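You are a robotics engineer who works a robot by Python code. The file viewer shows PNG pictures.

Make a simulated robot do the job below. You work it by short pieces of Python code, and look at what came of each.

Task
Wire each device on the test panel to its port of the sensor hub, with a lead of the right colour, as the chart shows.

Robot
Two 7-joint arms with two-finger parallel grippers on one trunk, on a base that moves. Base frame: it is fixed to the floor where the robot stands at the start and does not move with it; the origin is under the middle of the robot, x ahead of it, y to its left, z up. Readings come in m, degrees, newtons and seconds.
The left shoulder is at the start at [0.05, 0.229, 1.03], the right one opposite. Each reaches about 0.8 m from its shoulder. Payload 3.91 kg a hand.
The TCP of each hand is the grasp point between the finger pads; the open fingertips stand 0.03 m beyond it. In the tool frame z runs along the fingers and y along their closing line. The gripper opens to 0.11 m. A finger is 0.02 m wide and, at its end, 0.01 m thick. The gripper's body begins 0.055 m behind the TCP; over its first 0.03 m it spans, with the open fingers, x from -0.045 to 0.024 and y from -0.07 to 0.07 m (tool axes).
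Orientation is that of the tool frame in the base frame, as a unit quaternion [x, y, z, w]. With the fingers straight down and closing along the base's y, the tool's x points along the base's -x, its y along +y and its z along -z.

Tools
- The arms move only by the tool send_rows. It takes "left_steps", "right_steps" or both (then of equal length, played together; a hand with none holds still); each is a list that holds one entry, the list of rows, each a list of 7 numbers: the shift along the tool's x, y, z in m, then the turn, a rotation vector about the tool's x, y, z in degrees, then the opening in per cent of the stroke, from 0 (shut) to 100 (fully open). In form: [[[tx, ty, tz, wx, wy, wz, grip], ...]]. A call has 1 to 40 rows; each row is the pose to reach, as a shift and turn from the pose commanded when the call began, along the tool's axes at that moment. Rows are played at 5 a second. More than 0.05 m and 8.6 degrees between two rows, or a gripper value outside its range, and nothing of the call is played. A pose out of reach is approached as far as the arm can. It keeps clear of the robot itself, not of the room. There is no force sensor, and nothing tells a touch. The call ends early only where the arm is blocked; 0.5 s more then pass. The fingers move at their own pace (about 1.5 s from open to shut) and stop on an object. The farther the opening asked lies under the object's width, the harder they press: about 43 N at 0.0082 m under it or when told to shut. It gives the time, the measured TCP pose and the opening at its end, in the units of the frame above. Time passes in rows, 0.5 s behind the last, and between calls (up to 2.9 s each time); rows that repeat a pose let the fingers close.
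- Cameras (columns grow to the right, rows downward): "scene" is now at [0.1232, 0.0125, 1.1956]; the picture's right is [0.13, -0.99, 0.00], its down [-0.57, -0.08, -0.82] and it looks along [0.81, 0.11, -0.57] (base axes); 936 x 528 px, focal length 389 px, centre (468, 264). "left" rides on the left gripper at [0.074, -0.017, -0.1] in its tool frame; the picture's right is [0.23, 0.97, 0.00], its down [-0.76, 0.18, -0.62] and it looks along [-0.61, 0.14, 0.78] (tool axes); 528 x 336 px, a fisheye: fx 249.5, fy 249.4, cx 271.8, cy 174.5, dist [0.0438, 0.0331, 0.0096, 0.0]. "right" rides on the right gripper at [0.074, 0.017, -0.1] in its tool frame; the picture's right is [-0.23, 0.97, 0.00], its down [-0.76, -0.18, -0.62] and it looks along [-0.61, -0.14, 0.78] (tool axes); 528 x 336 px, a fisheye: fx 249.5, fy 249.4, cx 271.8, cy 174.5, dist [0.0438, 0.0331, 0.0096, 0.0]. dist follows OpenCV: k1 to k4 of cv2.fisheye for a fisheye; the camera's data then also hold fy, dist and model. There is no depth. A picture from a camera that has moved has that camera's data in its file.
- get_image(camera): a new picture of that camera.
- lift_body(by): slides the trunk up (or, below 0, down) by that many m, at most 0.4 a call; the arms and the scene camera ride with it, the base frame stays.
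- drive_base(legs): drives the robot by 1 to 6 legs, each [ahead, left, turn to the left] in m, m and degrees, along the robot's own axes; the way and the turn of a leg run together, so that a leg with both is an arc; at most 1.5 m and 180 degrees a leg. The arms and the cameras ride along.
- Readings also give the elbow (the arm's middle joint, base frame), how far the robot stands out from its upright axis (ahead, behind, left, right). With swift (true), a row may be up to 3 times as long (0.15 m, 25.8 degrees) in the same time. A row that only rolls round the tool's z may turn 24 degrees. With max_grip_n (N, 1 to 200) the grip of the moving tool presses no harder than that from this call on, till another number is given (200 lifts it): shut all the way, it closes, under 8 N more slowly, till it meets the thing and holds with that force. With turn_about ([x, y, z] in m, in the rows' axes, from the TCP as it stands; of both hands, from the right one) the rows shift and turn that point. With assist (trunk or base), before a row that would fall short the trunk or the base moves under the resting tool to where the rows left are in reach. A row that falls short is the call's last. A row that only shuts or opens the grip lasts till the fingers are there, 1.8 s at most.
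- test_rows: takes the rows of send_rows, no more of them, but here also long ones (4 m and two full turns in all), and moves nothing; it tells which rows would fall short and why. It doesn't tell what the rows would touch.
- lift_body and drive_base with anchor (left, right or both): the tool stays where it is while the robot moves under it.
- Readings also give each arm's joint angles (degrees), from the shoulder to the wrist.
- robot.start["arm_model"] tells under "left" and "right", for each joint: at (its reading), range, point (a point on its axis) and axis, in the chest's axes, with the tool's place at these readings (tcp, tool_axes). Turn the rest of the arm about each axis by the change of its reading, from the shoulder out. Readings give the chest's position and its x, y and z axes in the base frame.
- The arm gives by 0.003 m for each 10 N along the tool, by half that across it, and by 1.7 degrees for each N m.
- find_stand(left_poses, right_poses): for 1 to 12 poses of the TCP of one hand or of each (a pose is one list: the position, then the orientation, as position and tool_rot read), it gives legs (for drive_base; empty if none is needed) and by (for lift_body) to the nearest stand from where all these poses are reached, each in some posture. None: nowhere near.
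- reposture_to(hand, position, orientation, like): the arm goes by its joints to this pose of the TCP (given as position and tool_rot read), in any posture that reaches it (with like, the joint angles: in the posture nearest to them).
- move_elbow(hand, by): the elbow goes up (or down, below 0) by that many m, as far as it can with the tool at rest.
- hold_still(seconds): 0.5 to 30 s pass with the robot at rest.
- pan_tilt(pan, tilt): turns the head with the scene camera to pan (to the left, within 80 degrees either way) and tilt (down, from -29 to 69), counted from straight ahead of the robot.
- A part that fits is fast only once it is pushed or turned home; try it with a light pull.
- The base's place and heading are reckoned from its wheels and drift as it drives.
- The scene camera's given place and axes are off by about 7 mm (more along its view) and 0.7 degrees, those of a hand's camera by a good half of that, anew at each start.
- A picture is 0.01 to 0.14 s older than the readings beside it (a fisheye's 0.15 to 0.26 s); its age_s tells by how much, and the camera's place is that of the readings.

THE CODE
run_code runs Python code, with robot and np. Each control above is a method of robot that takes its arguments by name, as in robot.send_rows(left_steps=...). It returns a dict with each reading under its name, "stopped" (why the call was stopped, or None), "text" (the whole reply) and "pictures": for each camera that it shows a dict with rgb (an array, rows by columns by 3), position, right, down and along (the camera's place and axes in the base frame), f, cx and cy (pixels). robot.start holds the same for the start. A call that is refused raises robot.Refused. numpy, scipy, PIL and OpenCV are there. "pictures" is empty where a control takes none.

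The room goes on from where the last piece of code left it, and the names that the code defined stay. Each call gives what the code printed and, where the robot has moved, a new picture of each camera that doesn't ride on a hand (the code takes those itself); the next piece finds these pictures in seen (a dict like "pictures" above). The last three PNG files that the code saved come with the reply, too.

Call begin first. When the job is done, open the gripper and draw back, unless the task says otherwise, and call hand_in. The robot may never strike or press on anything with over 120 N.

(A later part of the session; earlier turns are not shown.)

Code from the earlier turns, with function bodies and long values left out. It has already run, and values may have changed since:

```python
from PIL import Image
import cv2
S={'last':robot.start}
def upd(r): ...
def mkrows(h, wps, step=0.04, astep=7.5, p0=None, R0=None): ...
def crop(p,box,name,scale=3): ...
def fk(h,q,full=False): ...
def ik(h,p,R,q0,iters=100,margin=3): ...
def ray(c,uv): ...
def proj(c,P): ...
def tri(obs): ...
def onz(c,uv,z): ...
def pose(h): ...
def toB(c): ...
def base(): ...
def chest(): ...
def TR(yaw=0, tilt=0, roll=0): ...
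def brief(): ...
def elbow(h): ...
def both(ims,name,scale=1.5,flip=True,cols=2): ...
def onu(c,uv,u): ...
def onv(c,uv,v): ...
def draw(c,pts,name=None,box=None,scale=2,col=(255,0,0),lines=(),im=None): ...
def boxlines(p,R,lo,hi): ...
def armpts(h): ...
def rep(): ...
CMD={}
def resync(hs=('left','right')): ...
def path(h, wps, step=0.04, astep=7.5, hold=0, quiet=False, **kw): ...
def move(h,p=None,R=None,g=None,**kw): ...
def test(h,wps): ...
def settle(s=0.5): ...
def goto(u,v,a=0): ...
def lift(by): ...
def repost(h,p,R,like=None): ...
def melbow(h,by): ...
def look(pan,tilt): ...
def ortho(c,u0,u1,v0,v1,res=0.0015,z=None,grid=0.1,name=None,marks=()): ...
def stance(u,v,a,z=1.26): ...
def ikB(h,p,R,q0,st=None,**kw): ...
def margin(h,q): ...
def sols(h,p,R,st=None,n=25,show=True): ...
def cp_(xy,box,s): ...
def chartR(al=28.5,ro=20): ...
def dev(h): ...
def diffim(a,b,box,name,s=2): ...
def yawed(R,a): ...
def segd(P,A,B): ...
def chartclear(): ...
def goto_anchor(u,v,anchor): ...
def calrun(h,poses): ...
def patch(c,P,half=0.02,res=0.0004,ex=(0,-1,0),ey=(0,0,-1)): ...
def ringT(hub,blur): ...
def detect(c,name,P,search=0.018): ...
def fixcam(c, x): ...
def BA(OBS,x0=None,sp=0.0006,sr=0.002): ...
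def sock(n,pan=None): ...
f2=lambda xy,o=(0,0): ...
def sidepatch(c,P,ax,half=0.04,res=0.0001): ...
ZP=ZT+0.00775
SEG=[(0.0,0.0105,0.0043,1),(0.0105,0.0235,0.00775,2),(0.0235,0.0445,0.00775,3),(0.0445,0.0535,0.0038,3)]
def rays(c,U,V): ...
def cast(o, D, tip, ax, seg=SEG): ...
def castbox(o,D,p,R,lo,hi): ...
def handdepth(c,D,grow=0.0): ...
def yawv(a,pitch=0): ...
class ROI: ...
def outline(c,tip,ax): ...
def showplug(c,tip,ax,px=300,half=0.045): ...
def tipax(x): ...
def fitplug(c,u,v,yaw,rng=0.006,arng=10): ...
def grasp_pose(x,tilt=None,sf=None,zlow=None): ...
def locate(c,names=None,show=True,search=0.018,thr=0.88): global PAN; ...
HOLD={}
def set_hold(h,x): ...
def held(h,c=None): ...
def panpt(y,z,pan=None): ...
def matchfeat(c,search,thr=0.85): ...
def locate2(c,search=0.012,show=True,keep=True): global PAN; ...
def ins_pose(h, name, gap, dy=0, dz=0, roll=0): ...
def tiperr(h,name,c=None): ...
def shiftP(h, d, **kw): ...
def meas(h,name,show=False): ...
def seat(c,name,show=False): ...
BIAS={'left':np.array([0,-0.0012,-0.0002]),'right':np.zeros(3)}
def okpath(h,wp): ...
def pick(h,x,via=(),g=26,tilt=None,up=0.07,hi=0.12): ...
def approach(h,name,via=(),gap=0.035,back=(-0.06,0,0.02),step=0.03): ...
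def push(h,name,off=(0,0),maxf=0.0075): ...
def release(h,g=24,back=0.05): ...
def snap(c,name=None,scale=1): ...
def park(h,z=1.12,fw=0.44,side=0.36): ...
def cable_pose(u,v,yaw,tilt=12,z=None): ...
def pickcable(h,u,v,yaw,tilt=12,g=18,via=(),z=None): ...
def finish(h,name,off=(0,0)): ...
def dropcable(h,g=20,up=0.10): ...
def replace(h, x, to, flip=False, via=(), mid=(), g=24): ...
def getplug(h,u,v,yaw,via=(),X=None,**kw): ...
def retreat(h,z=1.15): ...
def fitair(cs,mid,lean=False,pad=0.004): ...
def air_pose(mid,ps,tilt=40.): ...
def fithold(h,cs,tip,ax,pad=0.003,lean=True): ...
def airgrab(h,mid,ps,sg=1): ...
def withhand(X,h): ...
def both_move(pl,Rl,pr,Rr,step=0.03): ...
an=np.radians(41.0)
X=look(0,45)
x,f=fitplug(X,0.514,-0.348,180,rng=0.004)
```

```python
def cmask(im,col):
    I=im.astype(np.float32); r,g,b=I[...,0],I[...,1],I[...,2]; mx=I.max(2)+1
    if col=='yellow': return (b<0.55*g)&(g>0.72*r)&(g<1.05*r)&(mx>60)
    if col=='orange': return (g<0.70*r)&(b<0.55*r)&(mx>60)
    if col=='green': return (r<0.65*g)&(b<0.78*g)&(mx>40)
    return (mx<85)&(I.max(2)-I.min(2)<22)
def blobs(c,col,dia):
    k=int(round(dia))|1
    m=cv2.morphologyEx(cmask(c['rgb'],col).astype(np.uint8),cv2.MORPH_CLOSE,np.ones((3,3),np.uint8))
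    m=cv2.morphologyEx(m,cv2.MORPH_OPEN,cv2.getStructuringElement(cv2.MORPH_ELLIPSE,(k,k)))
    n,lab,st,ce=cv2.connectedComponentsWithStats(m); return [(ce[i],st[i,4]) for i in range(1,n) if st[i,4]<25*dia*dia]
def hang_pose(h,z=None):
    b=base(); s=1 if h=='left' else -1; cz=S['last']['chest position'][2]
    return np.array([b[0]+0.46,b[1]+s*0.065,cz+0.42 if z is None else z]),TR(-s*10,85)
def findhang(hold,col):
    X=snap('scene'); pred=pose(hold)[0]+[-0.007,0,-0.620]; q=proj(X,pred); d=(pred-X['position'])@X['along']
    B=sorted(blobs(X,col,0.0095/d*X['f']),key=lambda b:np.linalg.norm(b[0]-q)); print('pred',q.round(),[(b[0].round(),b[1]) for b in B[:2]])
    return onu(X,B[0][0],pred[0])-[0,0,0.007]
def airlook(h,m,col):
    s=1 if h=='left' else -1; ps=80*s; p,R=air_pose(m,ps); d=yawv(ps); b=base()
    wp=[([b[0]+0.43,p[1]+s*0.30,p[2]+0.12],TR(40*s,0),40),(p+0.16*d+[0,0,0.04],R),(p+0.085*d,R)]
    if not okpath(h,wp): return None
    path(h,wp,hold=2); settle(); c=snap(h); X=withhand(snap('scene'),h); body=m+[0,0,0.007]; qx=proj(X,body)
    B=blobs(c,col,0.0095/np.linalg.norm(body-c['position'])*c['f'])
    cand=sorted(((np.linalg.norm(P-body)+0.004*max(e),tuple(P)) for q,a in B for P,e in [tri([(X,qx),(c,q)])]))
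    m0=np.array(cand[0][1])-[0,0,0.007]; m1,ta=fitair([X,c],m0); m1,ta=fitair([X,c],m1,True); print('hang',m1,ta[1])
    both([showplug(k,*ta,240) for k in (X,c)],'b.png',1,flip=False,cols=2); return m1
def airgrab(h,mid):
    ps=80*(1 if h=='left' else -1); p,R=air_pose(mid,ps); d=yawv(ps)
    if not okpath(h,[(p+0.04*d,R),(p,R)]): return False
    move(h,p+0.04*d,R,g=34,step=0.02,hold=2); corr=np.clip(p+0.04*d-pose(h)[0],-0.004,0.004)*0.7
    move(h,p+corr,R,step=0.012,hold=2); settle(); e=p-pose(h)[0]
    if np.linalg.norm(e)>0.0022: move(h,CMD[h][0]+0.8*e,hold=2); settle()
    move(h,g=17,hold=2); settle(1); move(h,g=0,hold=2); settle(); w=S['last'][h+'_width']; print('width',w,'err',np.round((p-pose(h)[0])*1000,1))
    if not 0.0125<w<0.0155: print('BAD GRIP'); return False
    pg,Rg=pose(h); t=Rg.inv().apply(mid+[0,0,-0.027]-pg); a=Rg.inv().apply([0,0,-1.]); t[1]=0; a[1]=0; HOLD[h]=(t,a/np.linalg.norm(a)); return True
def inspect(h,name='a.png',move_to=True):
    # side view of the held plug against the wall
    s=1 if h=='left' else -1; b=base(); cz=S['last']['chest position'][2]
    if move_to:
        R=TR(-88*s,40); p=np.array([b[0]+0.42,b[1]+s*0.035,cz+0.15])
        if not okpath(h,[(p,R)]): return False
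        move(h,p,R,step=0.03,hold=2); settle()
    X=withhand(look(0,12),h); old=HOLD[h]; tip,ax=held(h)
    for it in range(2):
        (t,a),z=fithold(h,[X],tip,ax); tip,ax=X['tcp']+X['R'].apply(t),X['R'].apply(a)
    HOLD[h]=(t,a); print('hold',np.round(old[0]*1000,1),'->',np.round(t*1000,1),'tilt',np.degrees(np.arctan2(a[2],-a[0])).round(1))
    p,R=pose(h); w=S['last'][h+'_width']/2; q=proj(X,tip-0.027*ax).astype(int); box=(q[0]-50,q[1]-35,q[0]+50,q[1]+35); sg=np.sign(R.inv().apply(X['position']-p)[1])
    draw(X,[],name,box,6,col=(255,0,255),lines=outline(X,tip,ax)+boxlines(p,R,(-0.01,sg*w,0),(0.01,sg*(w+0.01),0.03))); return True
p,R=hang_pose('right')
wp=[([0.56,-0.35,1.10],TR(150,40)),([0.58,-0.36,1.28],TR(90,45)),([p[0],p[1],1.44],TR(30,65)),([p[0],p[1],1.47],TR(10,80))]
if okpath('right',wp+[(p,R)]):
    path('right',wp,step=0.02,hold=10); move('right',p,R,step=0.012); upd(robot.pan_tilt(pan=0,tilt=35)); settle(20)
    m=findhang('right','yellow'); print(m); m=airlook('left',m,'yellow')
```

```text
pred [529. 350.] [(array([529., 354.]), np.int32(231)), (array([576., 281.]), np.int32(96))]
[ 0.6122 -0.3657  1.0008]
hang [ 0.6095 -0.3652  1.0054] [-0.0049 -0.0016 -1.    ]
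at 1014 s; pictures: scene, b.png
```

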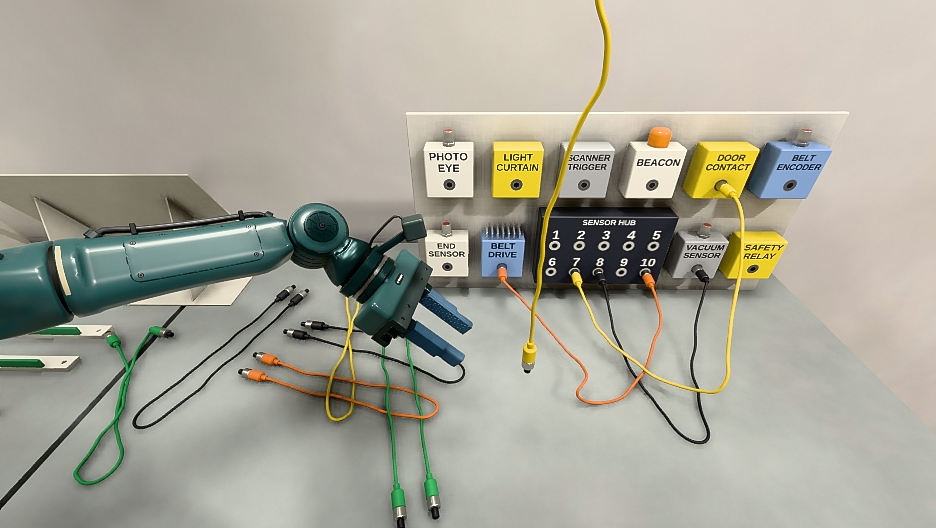

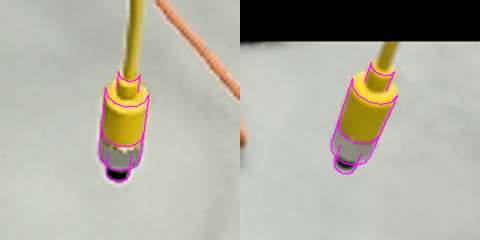

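```python
def after_air(h,holder):
    s=1 if h=='left' else -1; b=base(); cz=S['last']['chest position'][2]
    path(holder,[([b[0]+0.47,b[1]-s*0.24,cz+0.28],TR(5*s,70)),([b[0]+0.50,b[1]-s*0.30,cz+0.02],TR(0,40))],step=0.025)
    p=CMD[h][0]; wp=[([b[0]+0.48,b[1]+s*0.01,p[2]+0.08],TR(50*s,-10)),([b[0]+0.50,b[1]+s*0.02,cz+0.02],TR(0,40))]
    if not okpath(h,wp): return False
    path(h,wp,step=0.025,astep=7); return True
if airgrab('left',m) and after_air('left','right'): inspect('left')
brief()
```

```text
width 0.0143 err [ 1.1  0.3 -0.2]
hold [-25.7   0.   46.6] -> [-24.3   0.   49.5] tilt 39.4
t 1033.5 stopped None base [ 0.1589 -0.3008  0.5   ] chest z 1.2185 head [0.1, 12.1]
  left [ 0.5776 -0.2652  1.3685] yaw,tilt,roll [-88.1  40.3   0.2] w 0.0143 q [118.4, 31.6, -74.4, 84.9, 130.6, -83.3, -21.5]
  right [ 0.6598 -0.5995  1.234 ] yaw,tilt,roll [-0.2 40.4  0.2] w 0.0143 q [133.6, 64.9, -110.9, 112.5, 84.1, -73.0, 48.7]
at 1033 s; pictures: scene, a.png
```

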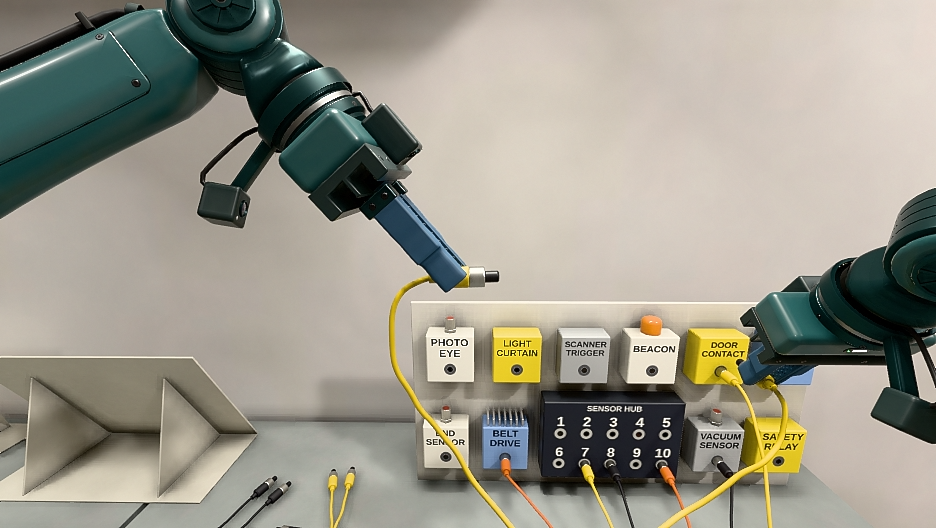

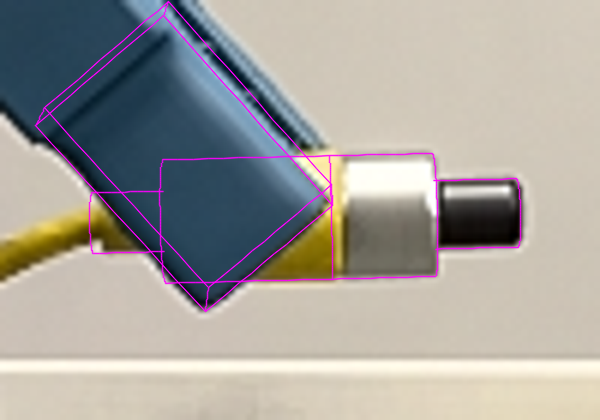

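```python
b=base(); move('left',[b[0]+0.50,b[1]+0.05,1.24],TR(0,40),step=0.03)
goto(0.17,-0.47,0); X=look(0,35); locate2(X)
both_move([0.76,-0.32,1.18],TR(0,40),[0.74,-0.60,1.16],TR(0,40))
h,name='right','9'
if approach(h,name,back=(-0.04,0,0.05)):
    draw(S['c'],[sock(name)],'a.png',scale=1.4,lines=outline(S['c'],*held(h)));
```

```text
panel [ 0.8908 -0.5356  0.0001 -0.4871] (75, 75, 0.07)
panel [ 0.8906 -0.535   0.0008 -0.5589] (8, 8, 0.04)
tip [-35.8   1.4   1.3] elbow [ 0.52 -0.79  1.23]
at 1046 s; pictures: scene, a.png
```

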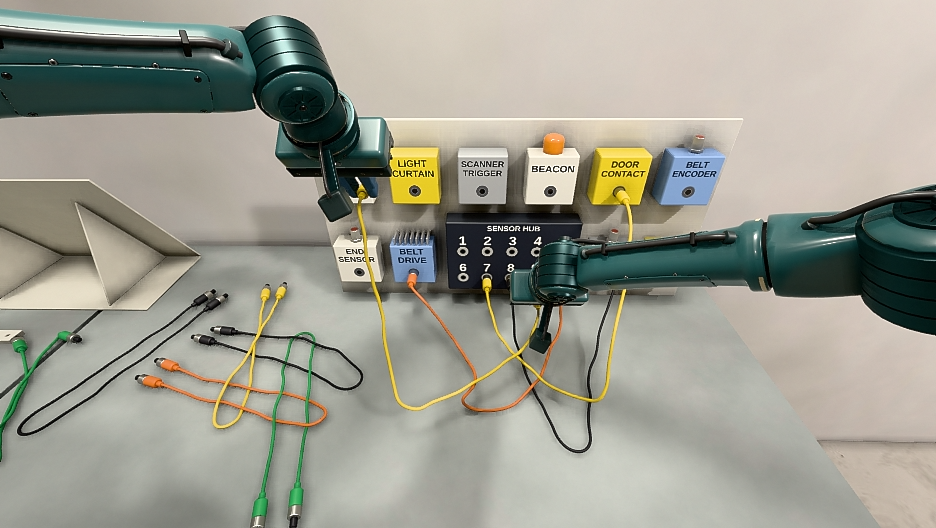

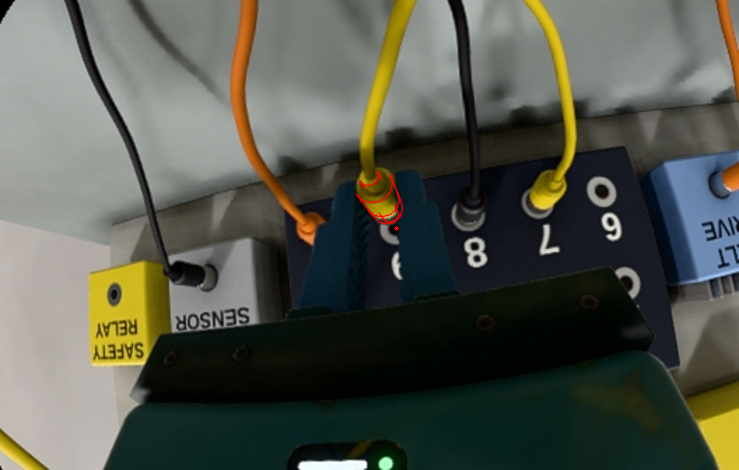

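```python
BIAS['left']=np.array([0,-0.0008,0.0])
def plugin(h,name,**kw):
    if not approach(h,name,**kw): return False
    S['view']=draw(S['c'],[sock(name)],None,scale=1.0,lines=outline(S['c'],*held(h)))
    if not finish(h,name): return False
    retreat(h,1.18); return True
if finish('right','9'):
    retreat('right',1.18); plugin('left','LIGHT',back=(-0.04,0,0.02))
```

```text
[[-3.0, 0.0, 0.6], [1.4, -0.1, -0.4, 0.6], [2.4, -0.2, -0.3, 2.6], [4.5, -0.2, -0.4, 3.5], [5.8, -0.0, -0.4, 5.2], [9.9, -0.0, -0.4, 4.1], [10.2, -0.1, -0.4, 6.8], [10.2, -0.1, -0.4, 9.8]]
HOME (array([-1.7,  0.8,  1.1]), array([-0.02,  0.52,  0.14]), 0.0143)
pull [10.2 -0.4 -0.9] (array([0.5, 1. , 1. ]), array([-0.05, -0.06, -0.08]), 0.0143)
rest [10.1 -0.5 -0.8] (array([-1.7,  1.1,  1.2]), array([ 0.01,  0.26, -0.06]), 0.0143)
panel [ 0.8901 -0.5335  0.0002 -0.563 ] (30, 30, 0.09)
tip [-36.3  -0.    0.8] elbow [ 0.49 -0.15  1.33]
[[-2.4, -0.3, -0.4], [0.9, 0.5, -0.3, 1.1], [2.6, 0.1, -0.2, 2.4], [4.6, 0.0, -0.2, 3.4], [5.2, 0.3, -0.2, 5.8], [9.5, -0.0, -0.2, 4.5], [10.1, 0.4, -0.3, 6.9], [10.3, 0.5, -0.4, 9.7]]
HOME (array([ 0.6, -0.5, -0.5]), array([ 0.07,  0.17, -0.04]), 0.0143)
pull [10.3 -0.6 -0.2] (array([ 3. , -0.8, -1.8]), array([-0.03, -0.18,  0.06]), 0.0143)
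rest [10.3 -0.5 -0.3] (array([ 1. ,  1. , -0.7]), array([-0.03,  0.07,  0.17]), 0.0143)
at 1085 s; pictures: scene
```

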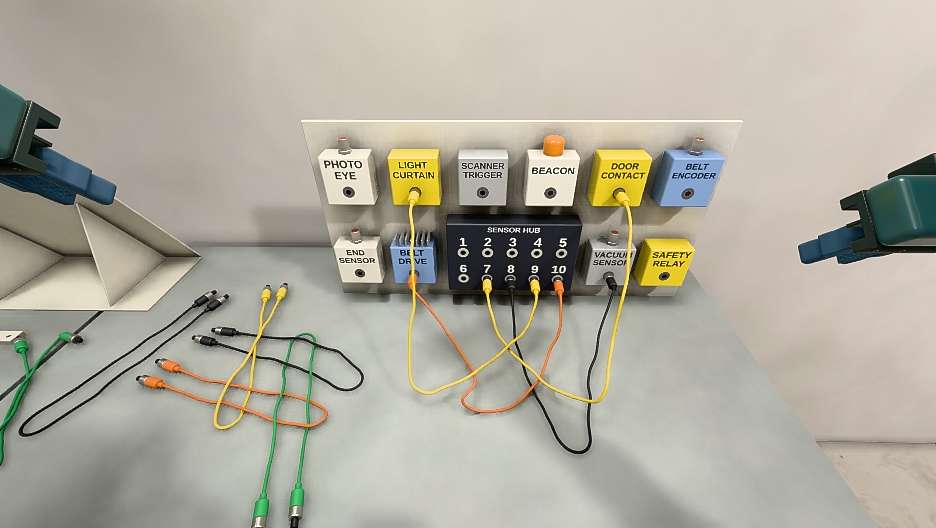

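```python
goto(0.20,-0.20,0); X=look(10,38); locate2(X)
ortho(X,0.58,0.98,-0.32,0.22,res=0.0008,name='a.png',z=ZP,grid=0.05)
for u,v,y in [(0.931,-0.027,16),(0.937,-0.057,6)]:
    x,f=fitplug(X,u,v,y); print(x,f); p,R=grasp_pose(x); print(test('left',[(p+[0,0,0.12],R),(p,R)]))
```

```text
panel [ 0.89   -0.5402  0.0001 -0.53  ] (63, 63, 0.06)
[ 0.9224 -0.0316 17.4407] 43.32154931356276
every row is in reach
[ 0.9284 -0.063   8.1278] 47.19091035533984
every row is in reach
at 1090 s; pictures: scene, a.png
```

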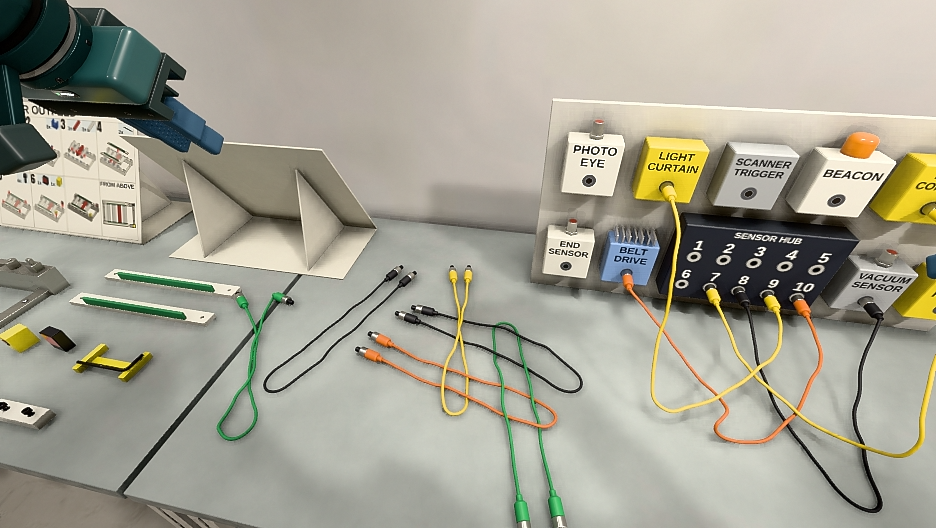

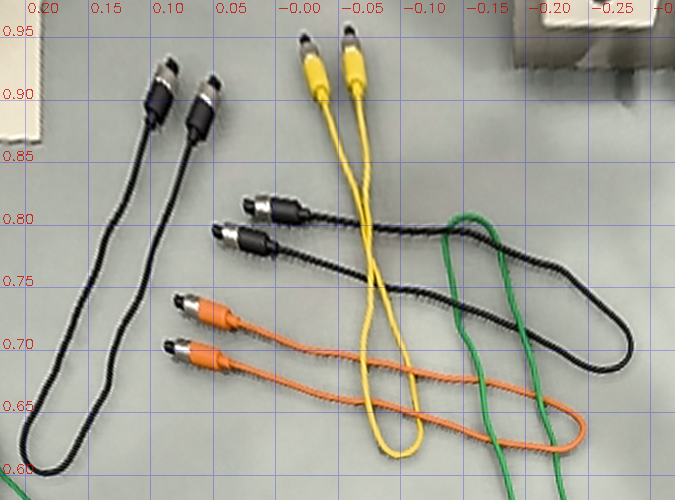

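```python
if getplug('left',0.9224,-0.0316,17.4,X=X,g=22):
    path('left',[([0.82,-0.05,1.10],TR(10,45)),([0.72,-0.08,1.30],TR(0,55))],step=0.02,hold=2); a=snap('scene')
    path('left',[([0.69,-0.10,1.47],TR(-10,75))],step=0.02,hold=5)
    crop(a,(300,180,700,500),'a.png',1.5)
```

```text
plug [ 0.9229 -0.0315 17.3137] 43.2
at [ 0.1 -0.8  1.8] width 0.0143 elbow [0.54 0.05 1.15]
hold [-22.4   0.   48.7] width 0.0143
at 1106 s; pictures: scene, b.png, a.png
```

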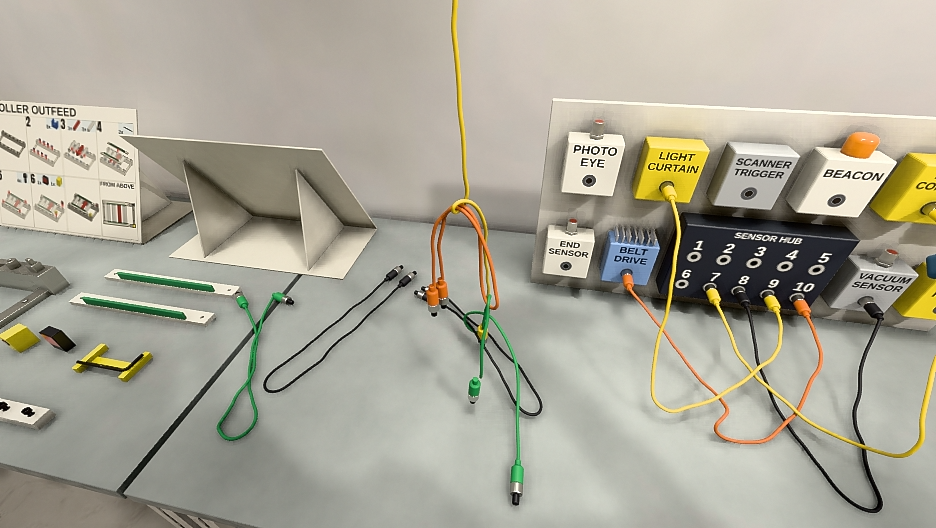

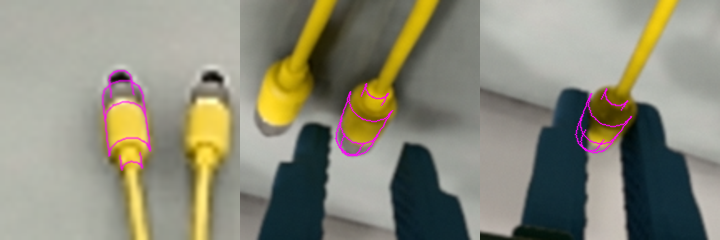

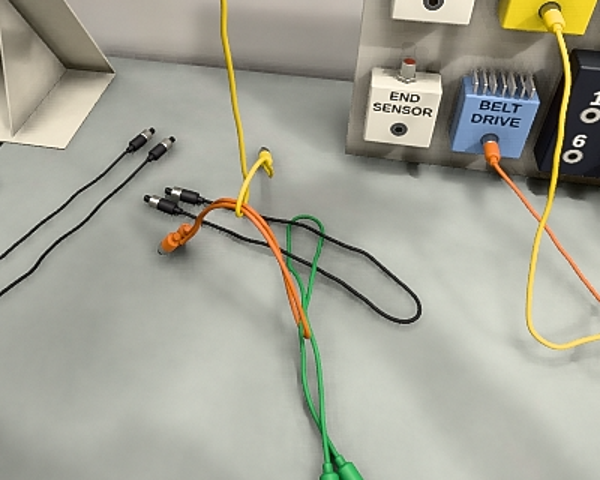

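```python
a=snap('scene'); crop(a,(390,180,570,430),'a.png',4)
path('left',[([0.72,-0.09,1.33],TR(0,58)),([0.76,-0.06,1.20],TR(5,48))],step=0.012,hold=3)
X=snap('scene'); crop(X,(340,220,640,528),'b.png',3)
```

```text
at 1115 s; pictures: scene, a.png, b.png
```

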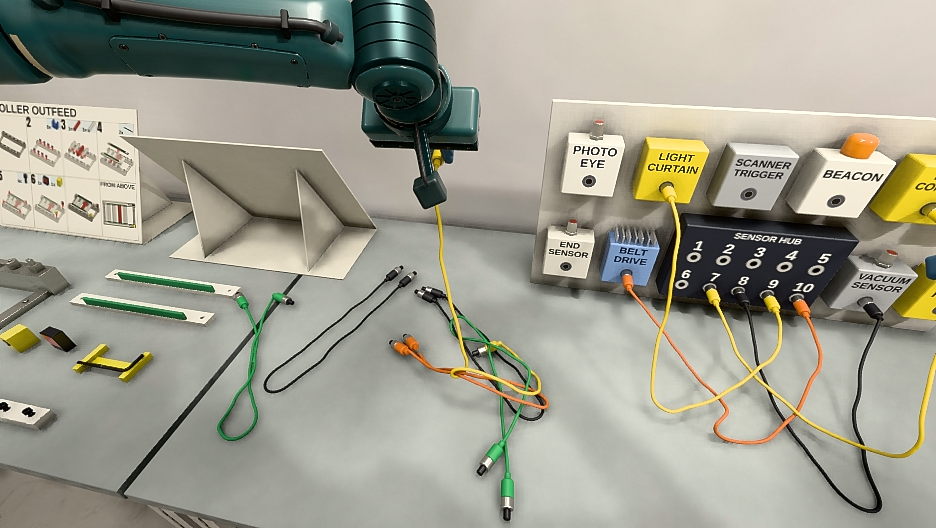

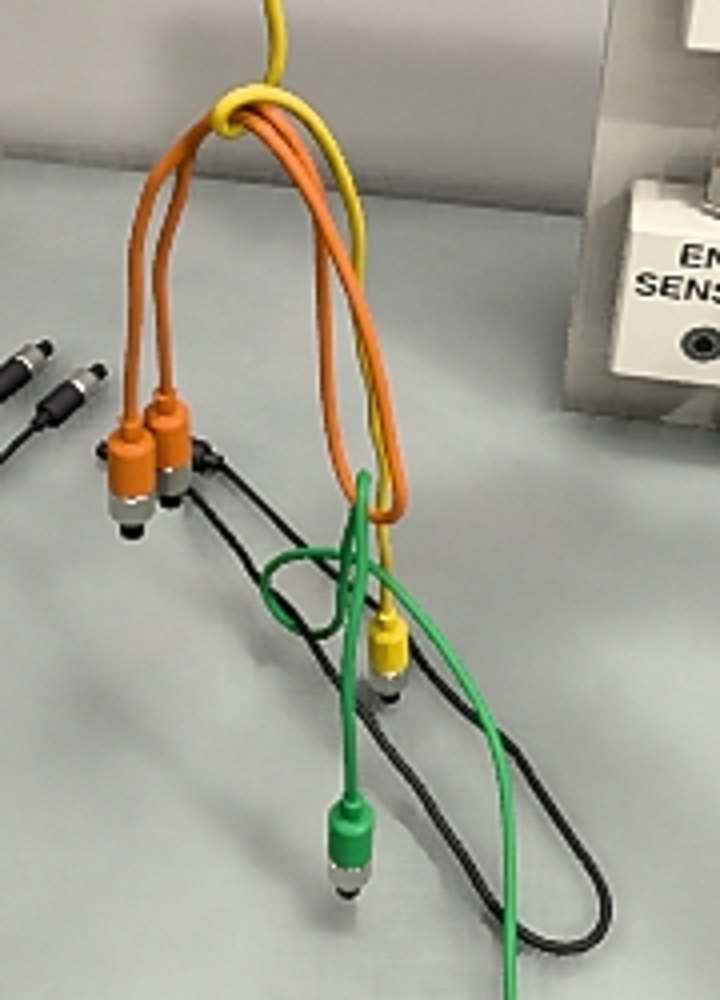

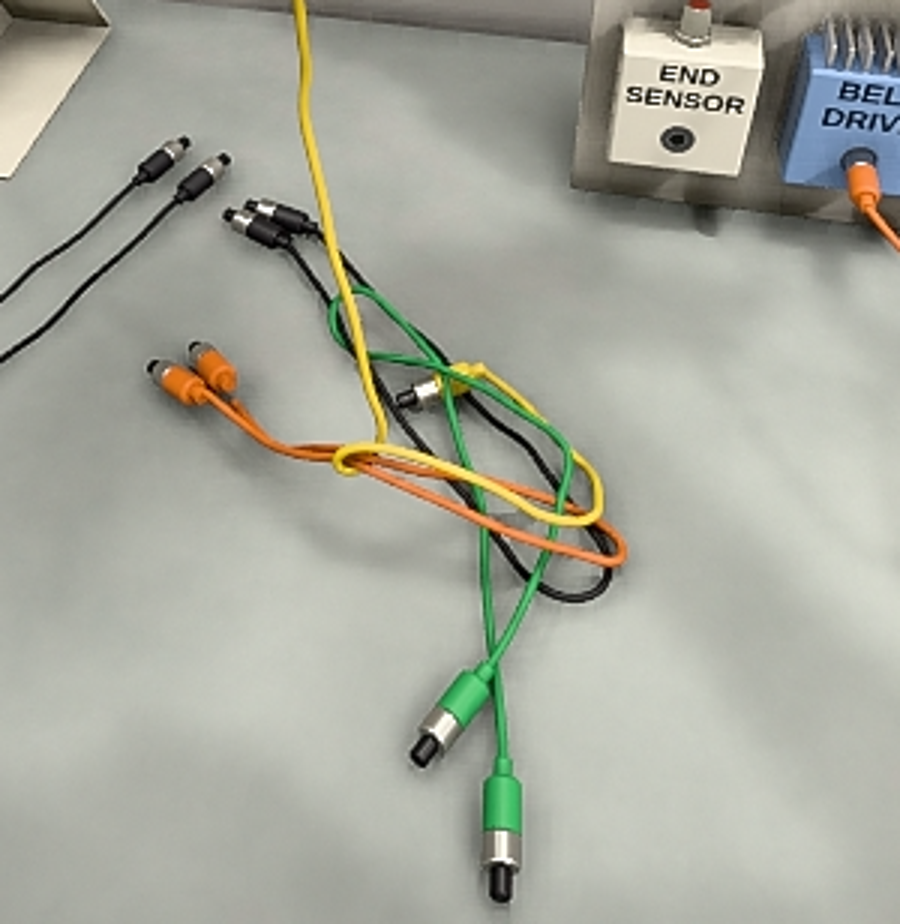

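```python
path('left',[([0.76,0.06,1.13],TR(0,45))],step=0.015,hold=2)
move('right',[0.62,-0.24,1.0],TR(30,10),g=100,hold=2); settle(); a=snap('right')
move('right',[0.64,-0.17,0.96],TR(60,10),hold=2); settle(); b=snap('right')
A=ortho(a,0.58,0.82,-0.30,-0.0,res=0.0005,z=0.856,grid=0.05); B=ortho(b,0.58,0.82,-0.30,-0.0,res=0.0005,z=0.856,grid=0.05)
Image.fromarray(np.hstack([A,B])).save('a.png')
```

```text
at 1125 s; pictures: scene, a.png
```

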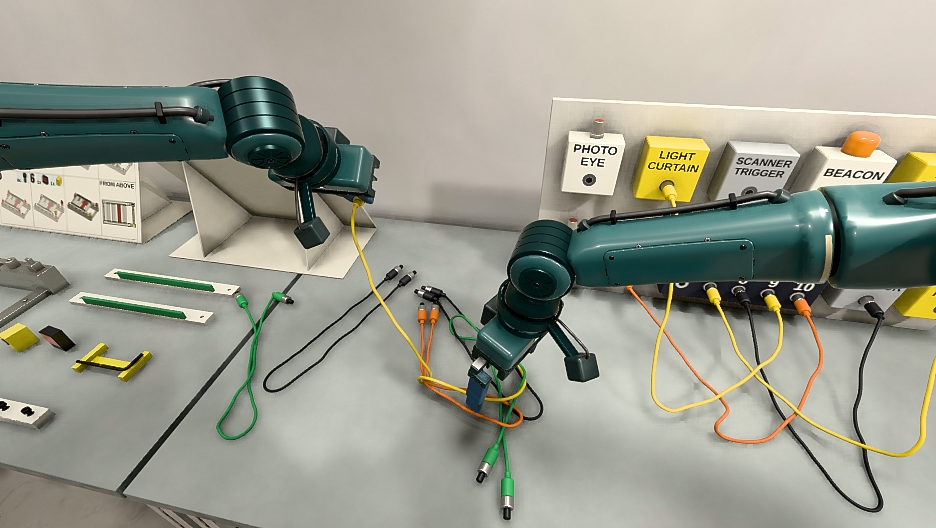

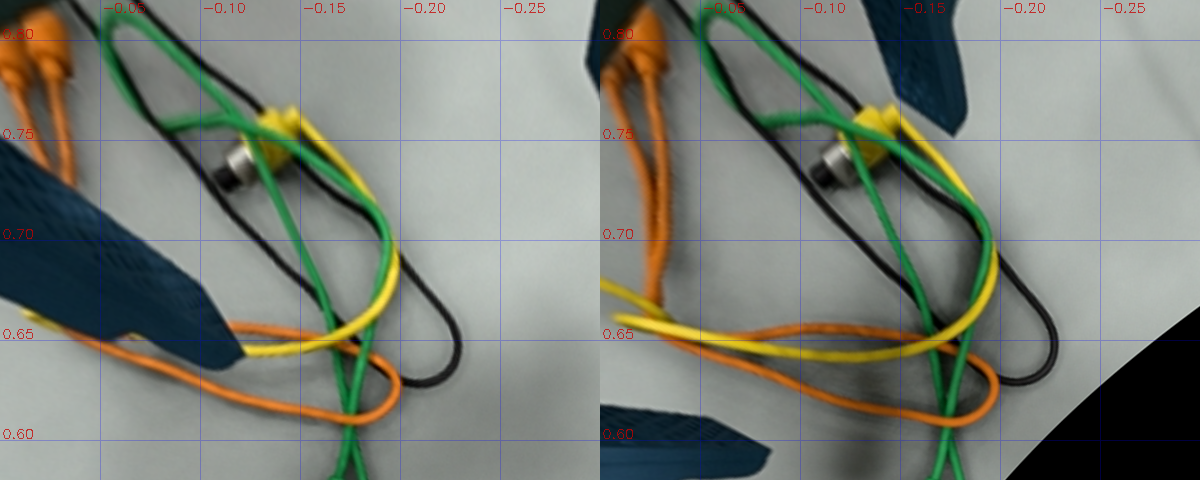

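```python
if pickcable('right',0.6150,-0.135,80,g=15):
    move('right',CMD['right'][0]+[0,0,-0.035],step=0.015)
    path('left',[([0.72,0.12,1.20],TR(0,50)),([0.68,0.14,1.32],TR(-5,58))],step=0.012,hold=2); a=snap('scene')
    path('left',[([0.66,0.12,1.44],TR(-10,70))],step=0.012,hold=2); print(dev('left'),dev('right'))
    crop(a,(280,180,640,528),'a.png',2)
```

```text
at [2.1 0.9 2.1] width 0.0029
(array([ 0.2, -0.5, -0.4]), array([ 0.15, -0.17,  0.04]), 0.0143) (array([ 0.5, -0.8,  0.6]), array([0.25, 0.03, 0.07]), 0.0029)
at 1140 s; pictures: scene, a.png
```

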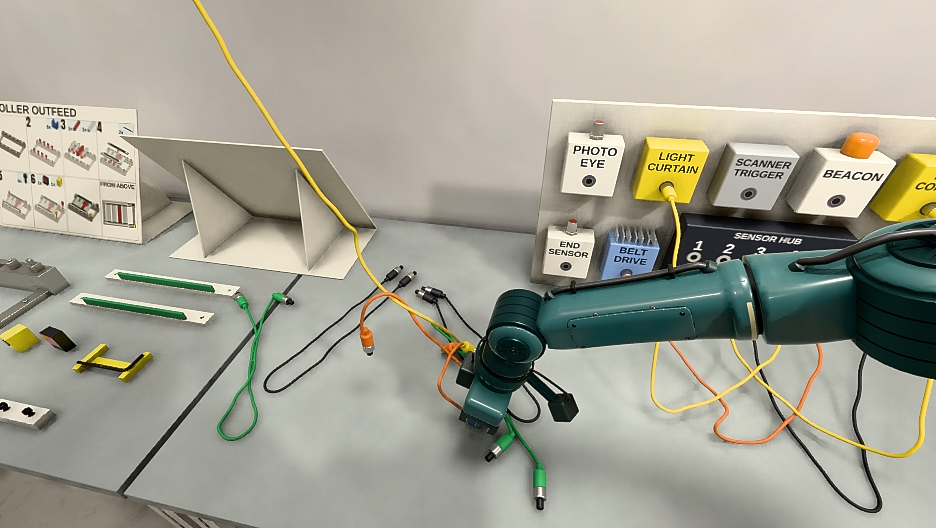

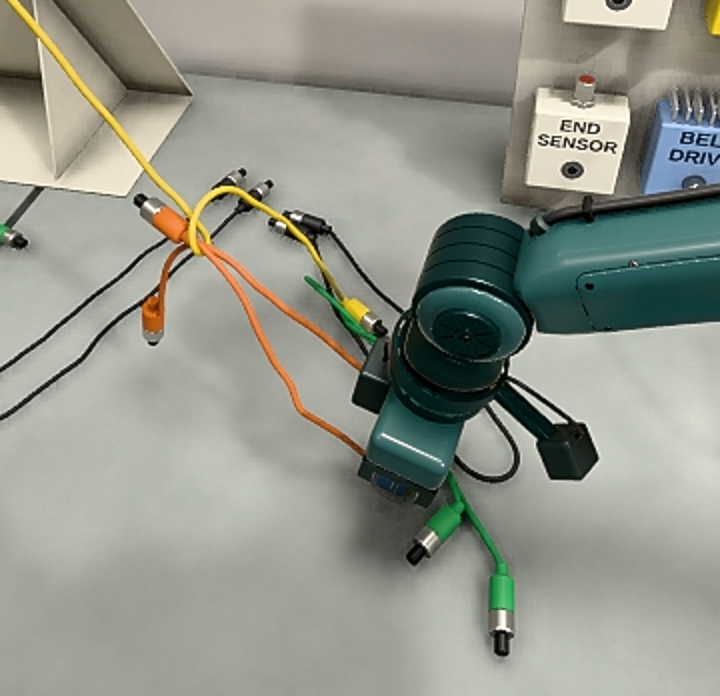

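```python
p,R=hang_pose('left'); p[1]=0.03; p[0]=0.64
path('left',[([0.65,0.08,1.54],TR(-10,80))],step=0.012,hold=2); a=snap('scene')
path('left',[(p,R)],step=0.012,hold=5); print(dev('left'),dev('right'))
crop(a,(280,180,640,528),'a.png',1.6)
```

```text
(array([ 1.1,  1. , -0.8]), array([-0.2 , -0.24,  0.09]), 0.0143) (array([ 0.5, -0.8,  0.6]), array([0.25, 0.03, 0.07]), 0.0029)
at 1148 s; pictures: scene, a.png
```

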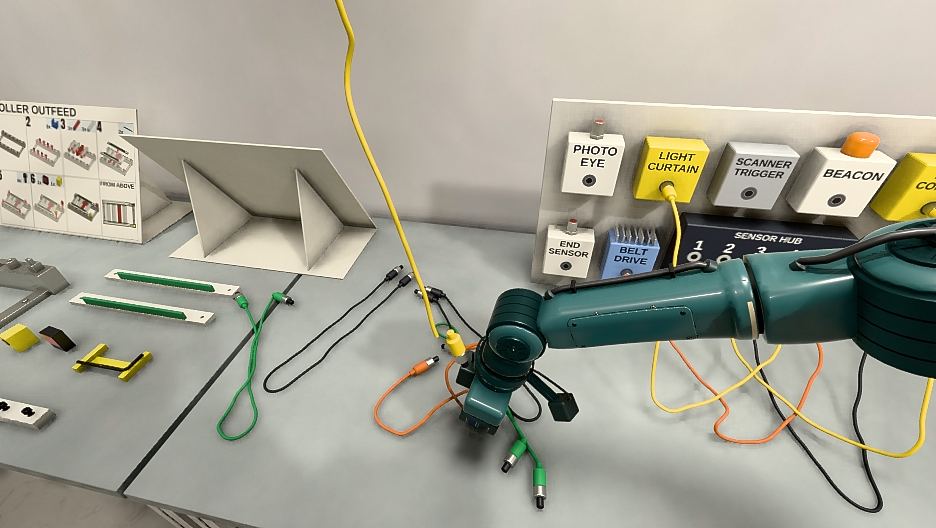

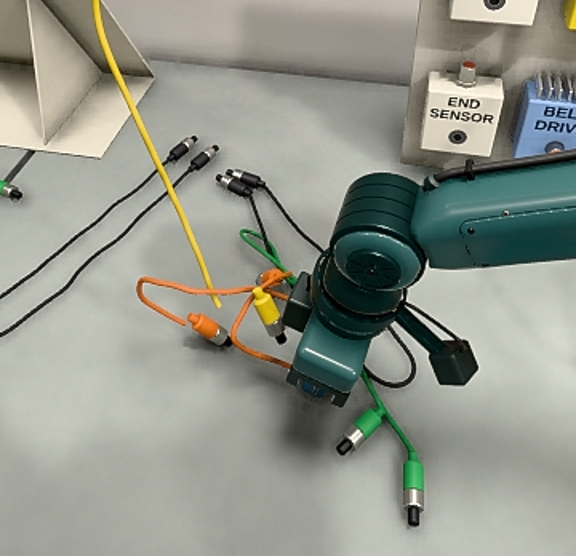

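```python
dropcable('right',g=16); path('right',[park('right',1.15)])
p,R=hang_pose('left'); move('left',p,R,step=0.015); upd(robot.pan_tilt(pan=0,tilt=35)); settle(30); settle(8)
m=findhang('left','yellow'); print(m); m=airlook('right',m,'yellow')
```

```text
pred [424. 350.] [(array([419., 355.]), np.int32(234)), (array([639., 298.]), np.int32(129))]
[ 0.6503 -0.1314  1.0085]
hang [ 0.6452 -0.1332  1.0148] [ 0.0048 -0.0424 -0.9991]
at 1203 s; pictures: scene, b.png
```

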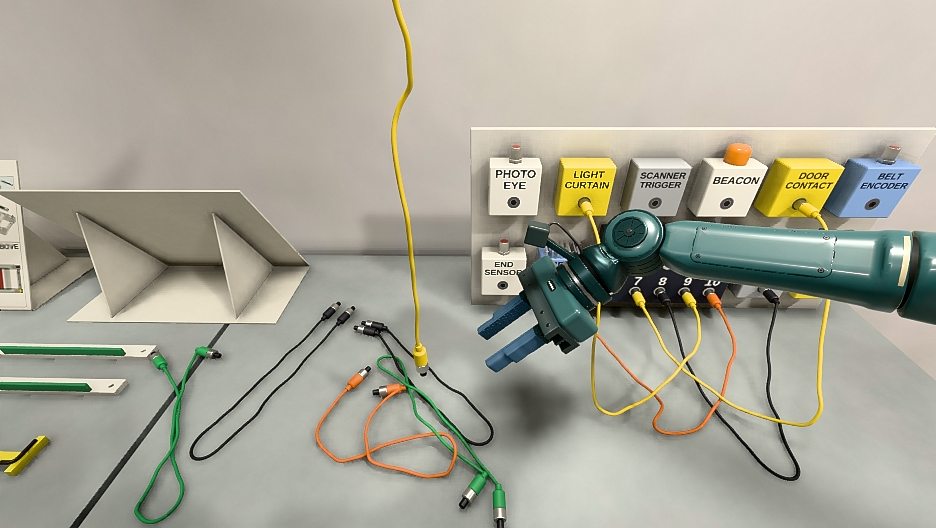

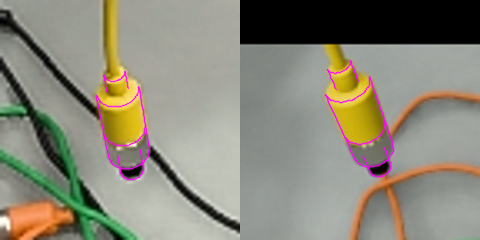

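```python
def side(h,dv=0.30,dz=0.02):
    s=1 if h=='left' else -1; b=base(); cz=S['last']['chest position'][2]
    return np.array([b[0]+0.50,b[1]+s*dv,cz+dz]),TR(0,40)
if airgrab('right',m) and after_air('right','left') and inspect('right','a.png'):
    move('right',*side('right',0.16),step=0.03); move('left',*side('left',0.16),step=0.03); move('right',*side('right',0.30),step=0.03)
    inspect('left','b.png')
    move('left',*side('left',0.06),step=0.03)
```

```text
width 0.0148 err [-1.9  0.2  0.5]
hold [-24.1   0.   47.1] -> [-24.5   0.   43.7] tilt 37.5
hold [-22.4   0.   48.7] -> [-21.    0.   46.4] tilt 39.8
at 1237 s; pictures: scene, a.png, b.png
```

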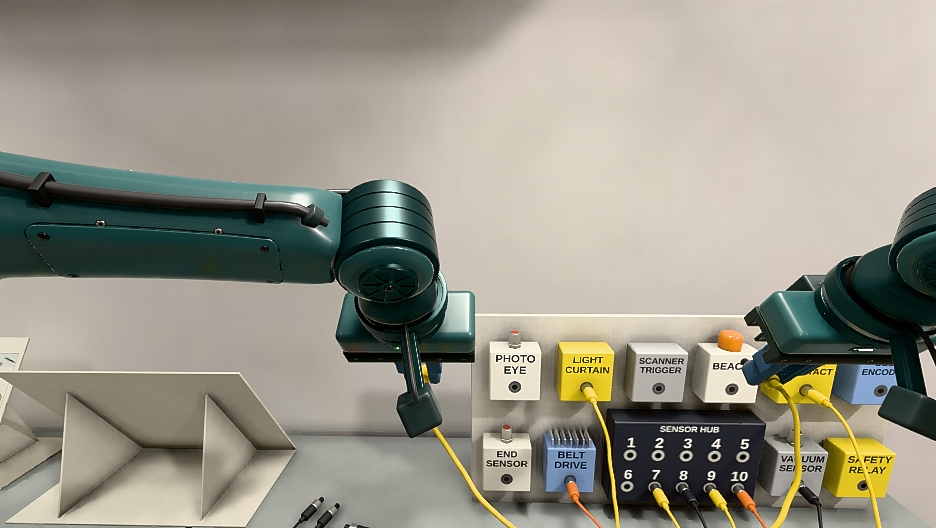

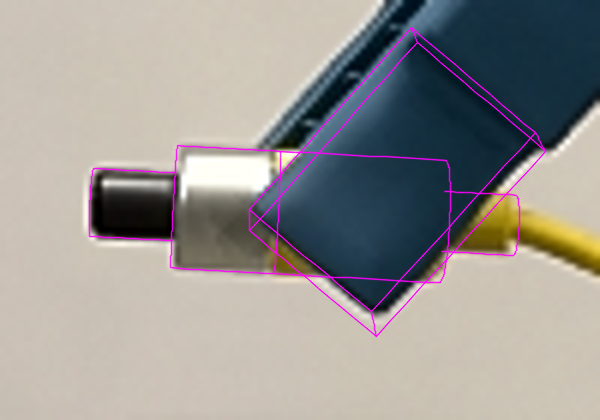

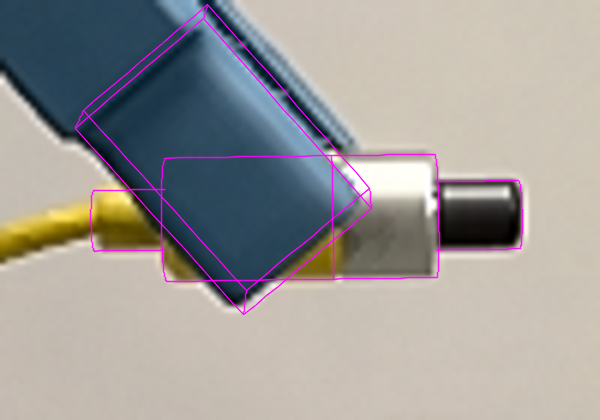

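```python
def fitfinger(X,tip,ax):
    p,R,w=X['tcp'],X['R'],X['w']/2; q=proj(X,p+R.apply([0,0,0.018]))
    U,V=np.meshgrid(np.arange(q[0]-30,q[0]+30,0.34),np.arange(q[1]-30,q[1]+30,0.34))
    I=cv2.remap(np.ascontiguousarray(X['rgb']),U.astype(np.float32),V.astype(np.float32),cv2.INTER_LINEAR).reshape(-1,3).astype(float); D=rays(X,U,V).reshape(-1,3)
    sg=np.sign(R.inv().apply(X['position']-p)[1]); n=R.apply([0,1,0]); P=X['position']+D*(((p+sg*(w+0.005)*n-X['position'])@n)/(D@n))[:,None]; T=R.inv().apply(P-p)
    use=(T[:,2]>0.007)&(T[:,2]<0.036)&(np.abs(T[:,0])<0.016)
    D=D[use]; I=I[use]; lab,tp=cast(X['position'],D,tip,ax,[(s1,s2,r+0.0012,l) for s1,s2,r,l in SEG])
    red=I[:,0]; blue=(I[:,2]>1.25*I[:,0]); rf=np.median(red[blue]); rb=np.median(red[(~blue)&(lab==0)])
    ob=np.clip((rb-red)/(rb-rf),0,1); ob=np.where(blue,1,np.where(lab>0,0,ob))
    def f(z):
        pp=p+R.apply([z[0]*0.001,0,z[1]*0.001])
        tn=castbox(X['position'],D,pp,R,(-0.01,min(sg*w,sg*(w+0.01)),-0.05),(0.01,max(sg*w,sg*(w+0.01)),0.03))
        tf=castbox(X['position'],D,pp,R,(-0.01,min(-sg*w,-sg*(w+0.01)),-0.05),(0.01,max(-sg*w,-sg*(w+0.01)),0.03))
        m=np.isfinite(tn)|(np.isfinite(tf)&(lab==0)); return np.abs(m-ob).mean()
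    best=min((f((i,j)),i,j) for i in np.arange(-3,3.1,1) for j in np.arange(-3,3.1,1))
    best=min((f((best[1]+i,best[2]+j)),best[1]+i,best[2]+j) for i in np.arange(-0.8,0.81,0.2) for j in np.arange(-0.8,0.81,0.2))
    return np.array([best[1],0,best[2]])*0.001
def inspect(h,name='a.png',move_to=True):
    s=1 if h=='left' else -1; b=base(); cz=S['last']['chest position'][2]
    if move_to:
        R=TR(-88*s,40); p=np.array([b[0]+0.42,b[1]+s*0.035,cz+0.16])
        if not okpath(h,[(p,R)]): return False
        move(h,p,R,step=0.03,hold=2); settle()
    X=withhand(look(0,12),h); old=HOLD[h]; tip,ax=held(h)
    for it in range(2):
        (t,a),z=fithold(h,[X],tip,ax); tip,ax=X['tcp']+X['R'].apply(t),X['R'].apply(a)
    d=fitfinger(X,tip,ax); HOLD[h]=(t-d,a); print(h,'hold',np.round(old[0]*1000,1),'->',np.round((t-d)*1000,1),'tilt',np.degrees(np.arctan2(a[2],-a[0])).round(1),'finger',d*1000)
    p,R=pose(h); w=S['last'][h+'_width']/2; q=proj(X,tip-0.027*ax).astype(int); box=(q[0]-45,q[1]-30,q[0]+45,q[1]+25); sg=np.sign(R.inv().apply(X['position']-p)[1])
    draw(X,[],name,box,5,col=(255,0,255),lines=outline(X,tip,ax)+boxlines(p+R.apply(d),R,(-0.01,sg*w,0),(0.01,sg*(w+0.01),0.03))); return True
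inspect('left','b.png')
move('left',*side('left',0.16),step=0.03); move('right',*side('right',0.16),step=0.03); move('left',*side('left',0.30),step=0.03)
inspect('right','a.png'); move('right',*side('right',0.10),step=0.03); move('left',*side('left',0.15),step=0.03);
```

```text
left hold [-21.    0.   46.4] -> [-21.2   0.   47.8] tilt 40.0 finger [ 0.2  0.  -0.2]
right hold [-24.5   0.   43.7] -> [-23.5   0.   45.7] tilt 37.6 finger [ 0.4  0.  -0.4]
at 1257 s; pictures: scene, b.png, a.png
```

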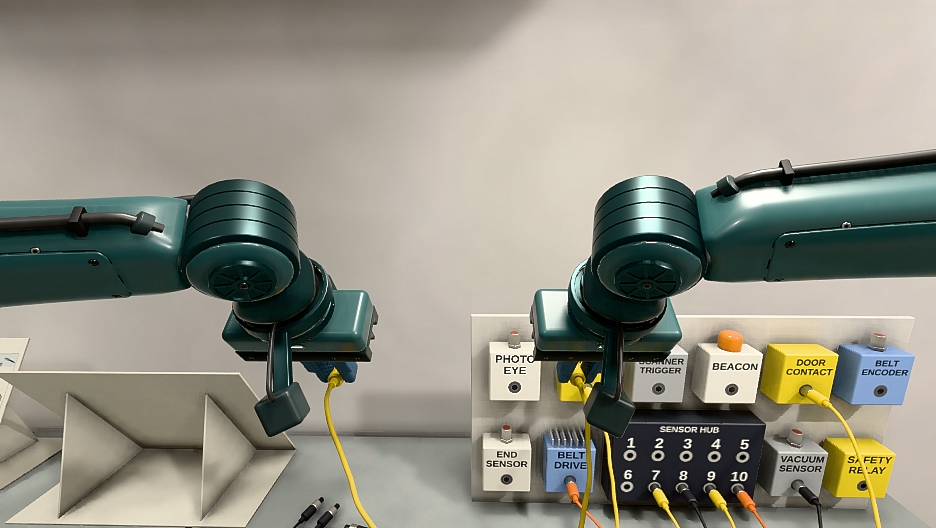

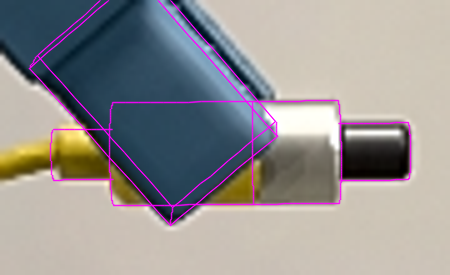

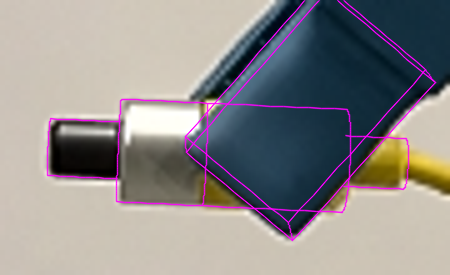

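```python
goto(0.09,-0.20,0); goto(0.09,-0.69,0); goto(0.15,-0.69,0); X=look(0,35); locate2(X)
both_move([0.70,-0.60,1.16],TR(0,40),[0.70,-0.85,1.14],TR(0,40))
h,name='left','5'
if approach(h,name,back=(-0.05,0.01,0.04)):
    draw(S['c'],[sock(name)],'a.png',scale=1.3,lines=outline(S['c'],*held(h)));
```

```text
panel [ 0.8908 -0.5375  0.0002 -0.5432] (61, 61, 0.06)
panel [ 0.8896 -0.5373 -0.0012 -0.4447] (26, 26, 0.11)
tip [-34.4   1.1   0. ] elbow [ 0.5  -0.41  1.25]
at 1272 s; pictures: scene, a.png
```

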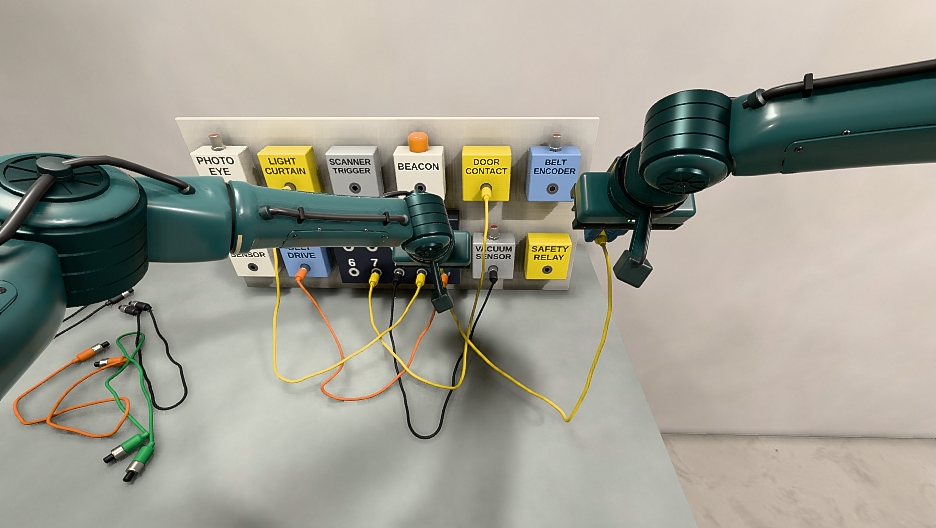

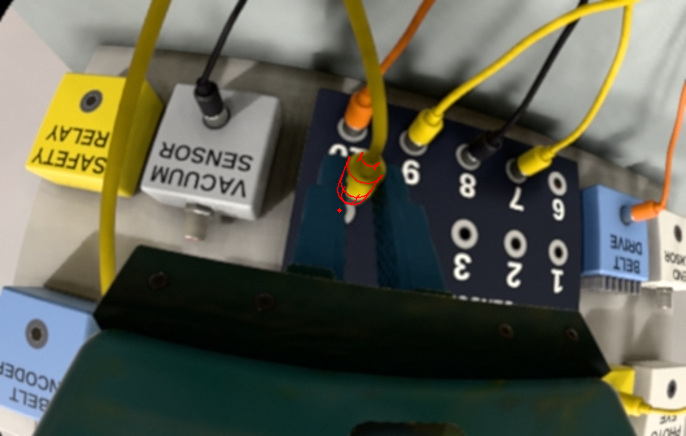

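```python
if finish('left','5'):
    retreat('left',1.18); plugin('right','RELAY',back=(-0.05,0,0.04)); Image.fromarray(S['view']).save('a.png')
```

```text
[[-3.2, -0.4, -0.4], [1.7, 0.1, -0.3, 0.3], [4.4, 0.2, -0.3, 0.6], [5.5, 0.3, -0.4, 2.5], [6.7, 0.1, -0.4, 4.3], [10.7, 0.0, -0.4, 3.3], [11.0, 0.3, -0.5, 6.0], [11.0, -0.0, -0.5, 9.0]]
HOME (array([-2.8, -0.2, -1.4]), array([ 0.12, -0.04,  0.17]), 0.0143)
pull [11.1 -0.7 -0.4] (array([ 0.3, -0.1, -1.6]), array([-0.07, -0.12, -0.02]), 0.0143)
rest [11.1 -0.8 -0.4] (array([-2. , -0.3, -1.4]), array([0.06, 0.23, 0.13]), 0.0143)
locate2: only 1
tip [-34.5   2.9  -0.5] elbow [ 0.5  -1.01  1.24]
at 1295 s; pictures: scene, a.png
```

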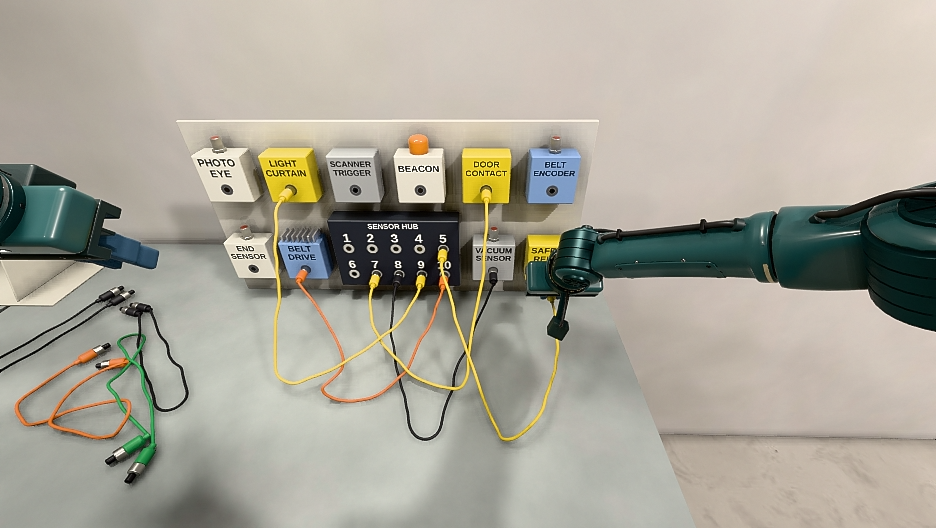

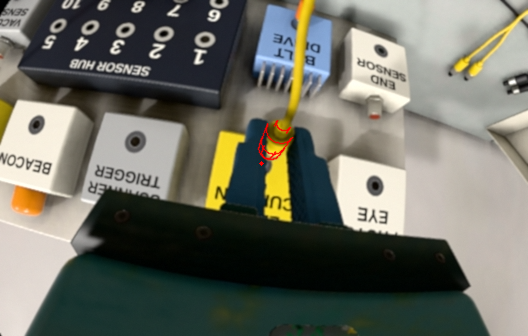

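```python
c=snap('right'); ob=matchfeat(c,0.008,0.6); print([(o[0],round(o[4],2)) for o in ob])
draw(c,[sock('RELAY')]+[panpt(o[1],o[2]) for o in ob],'a.png',scale=1.6,lines=outline(c,*held('right')));
```

```text
[('d10', 0.98)]
at 1295 s; pictures: a.png
```

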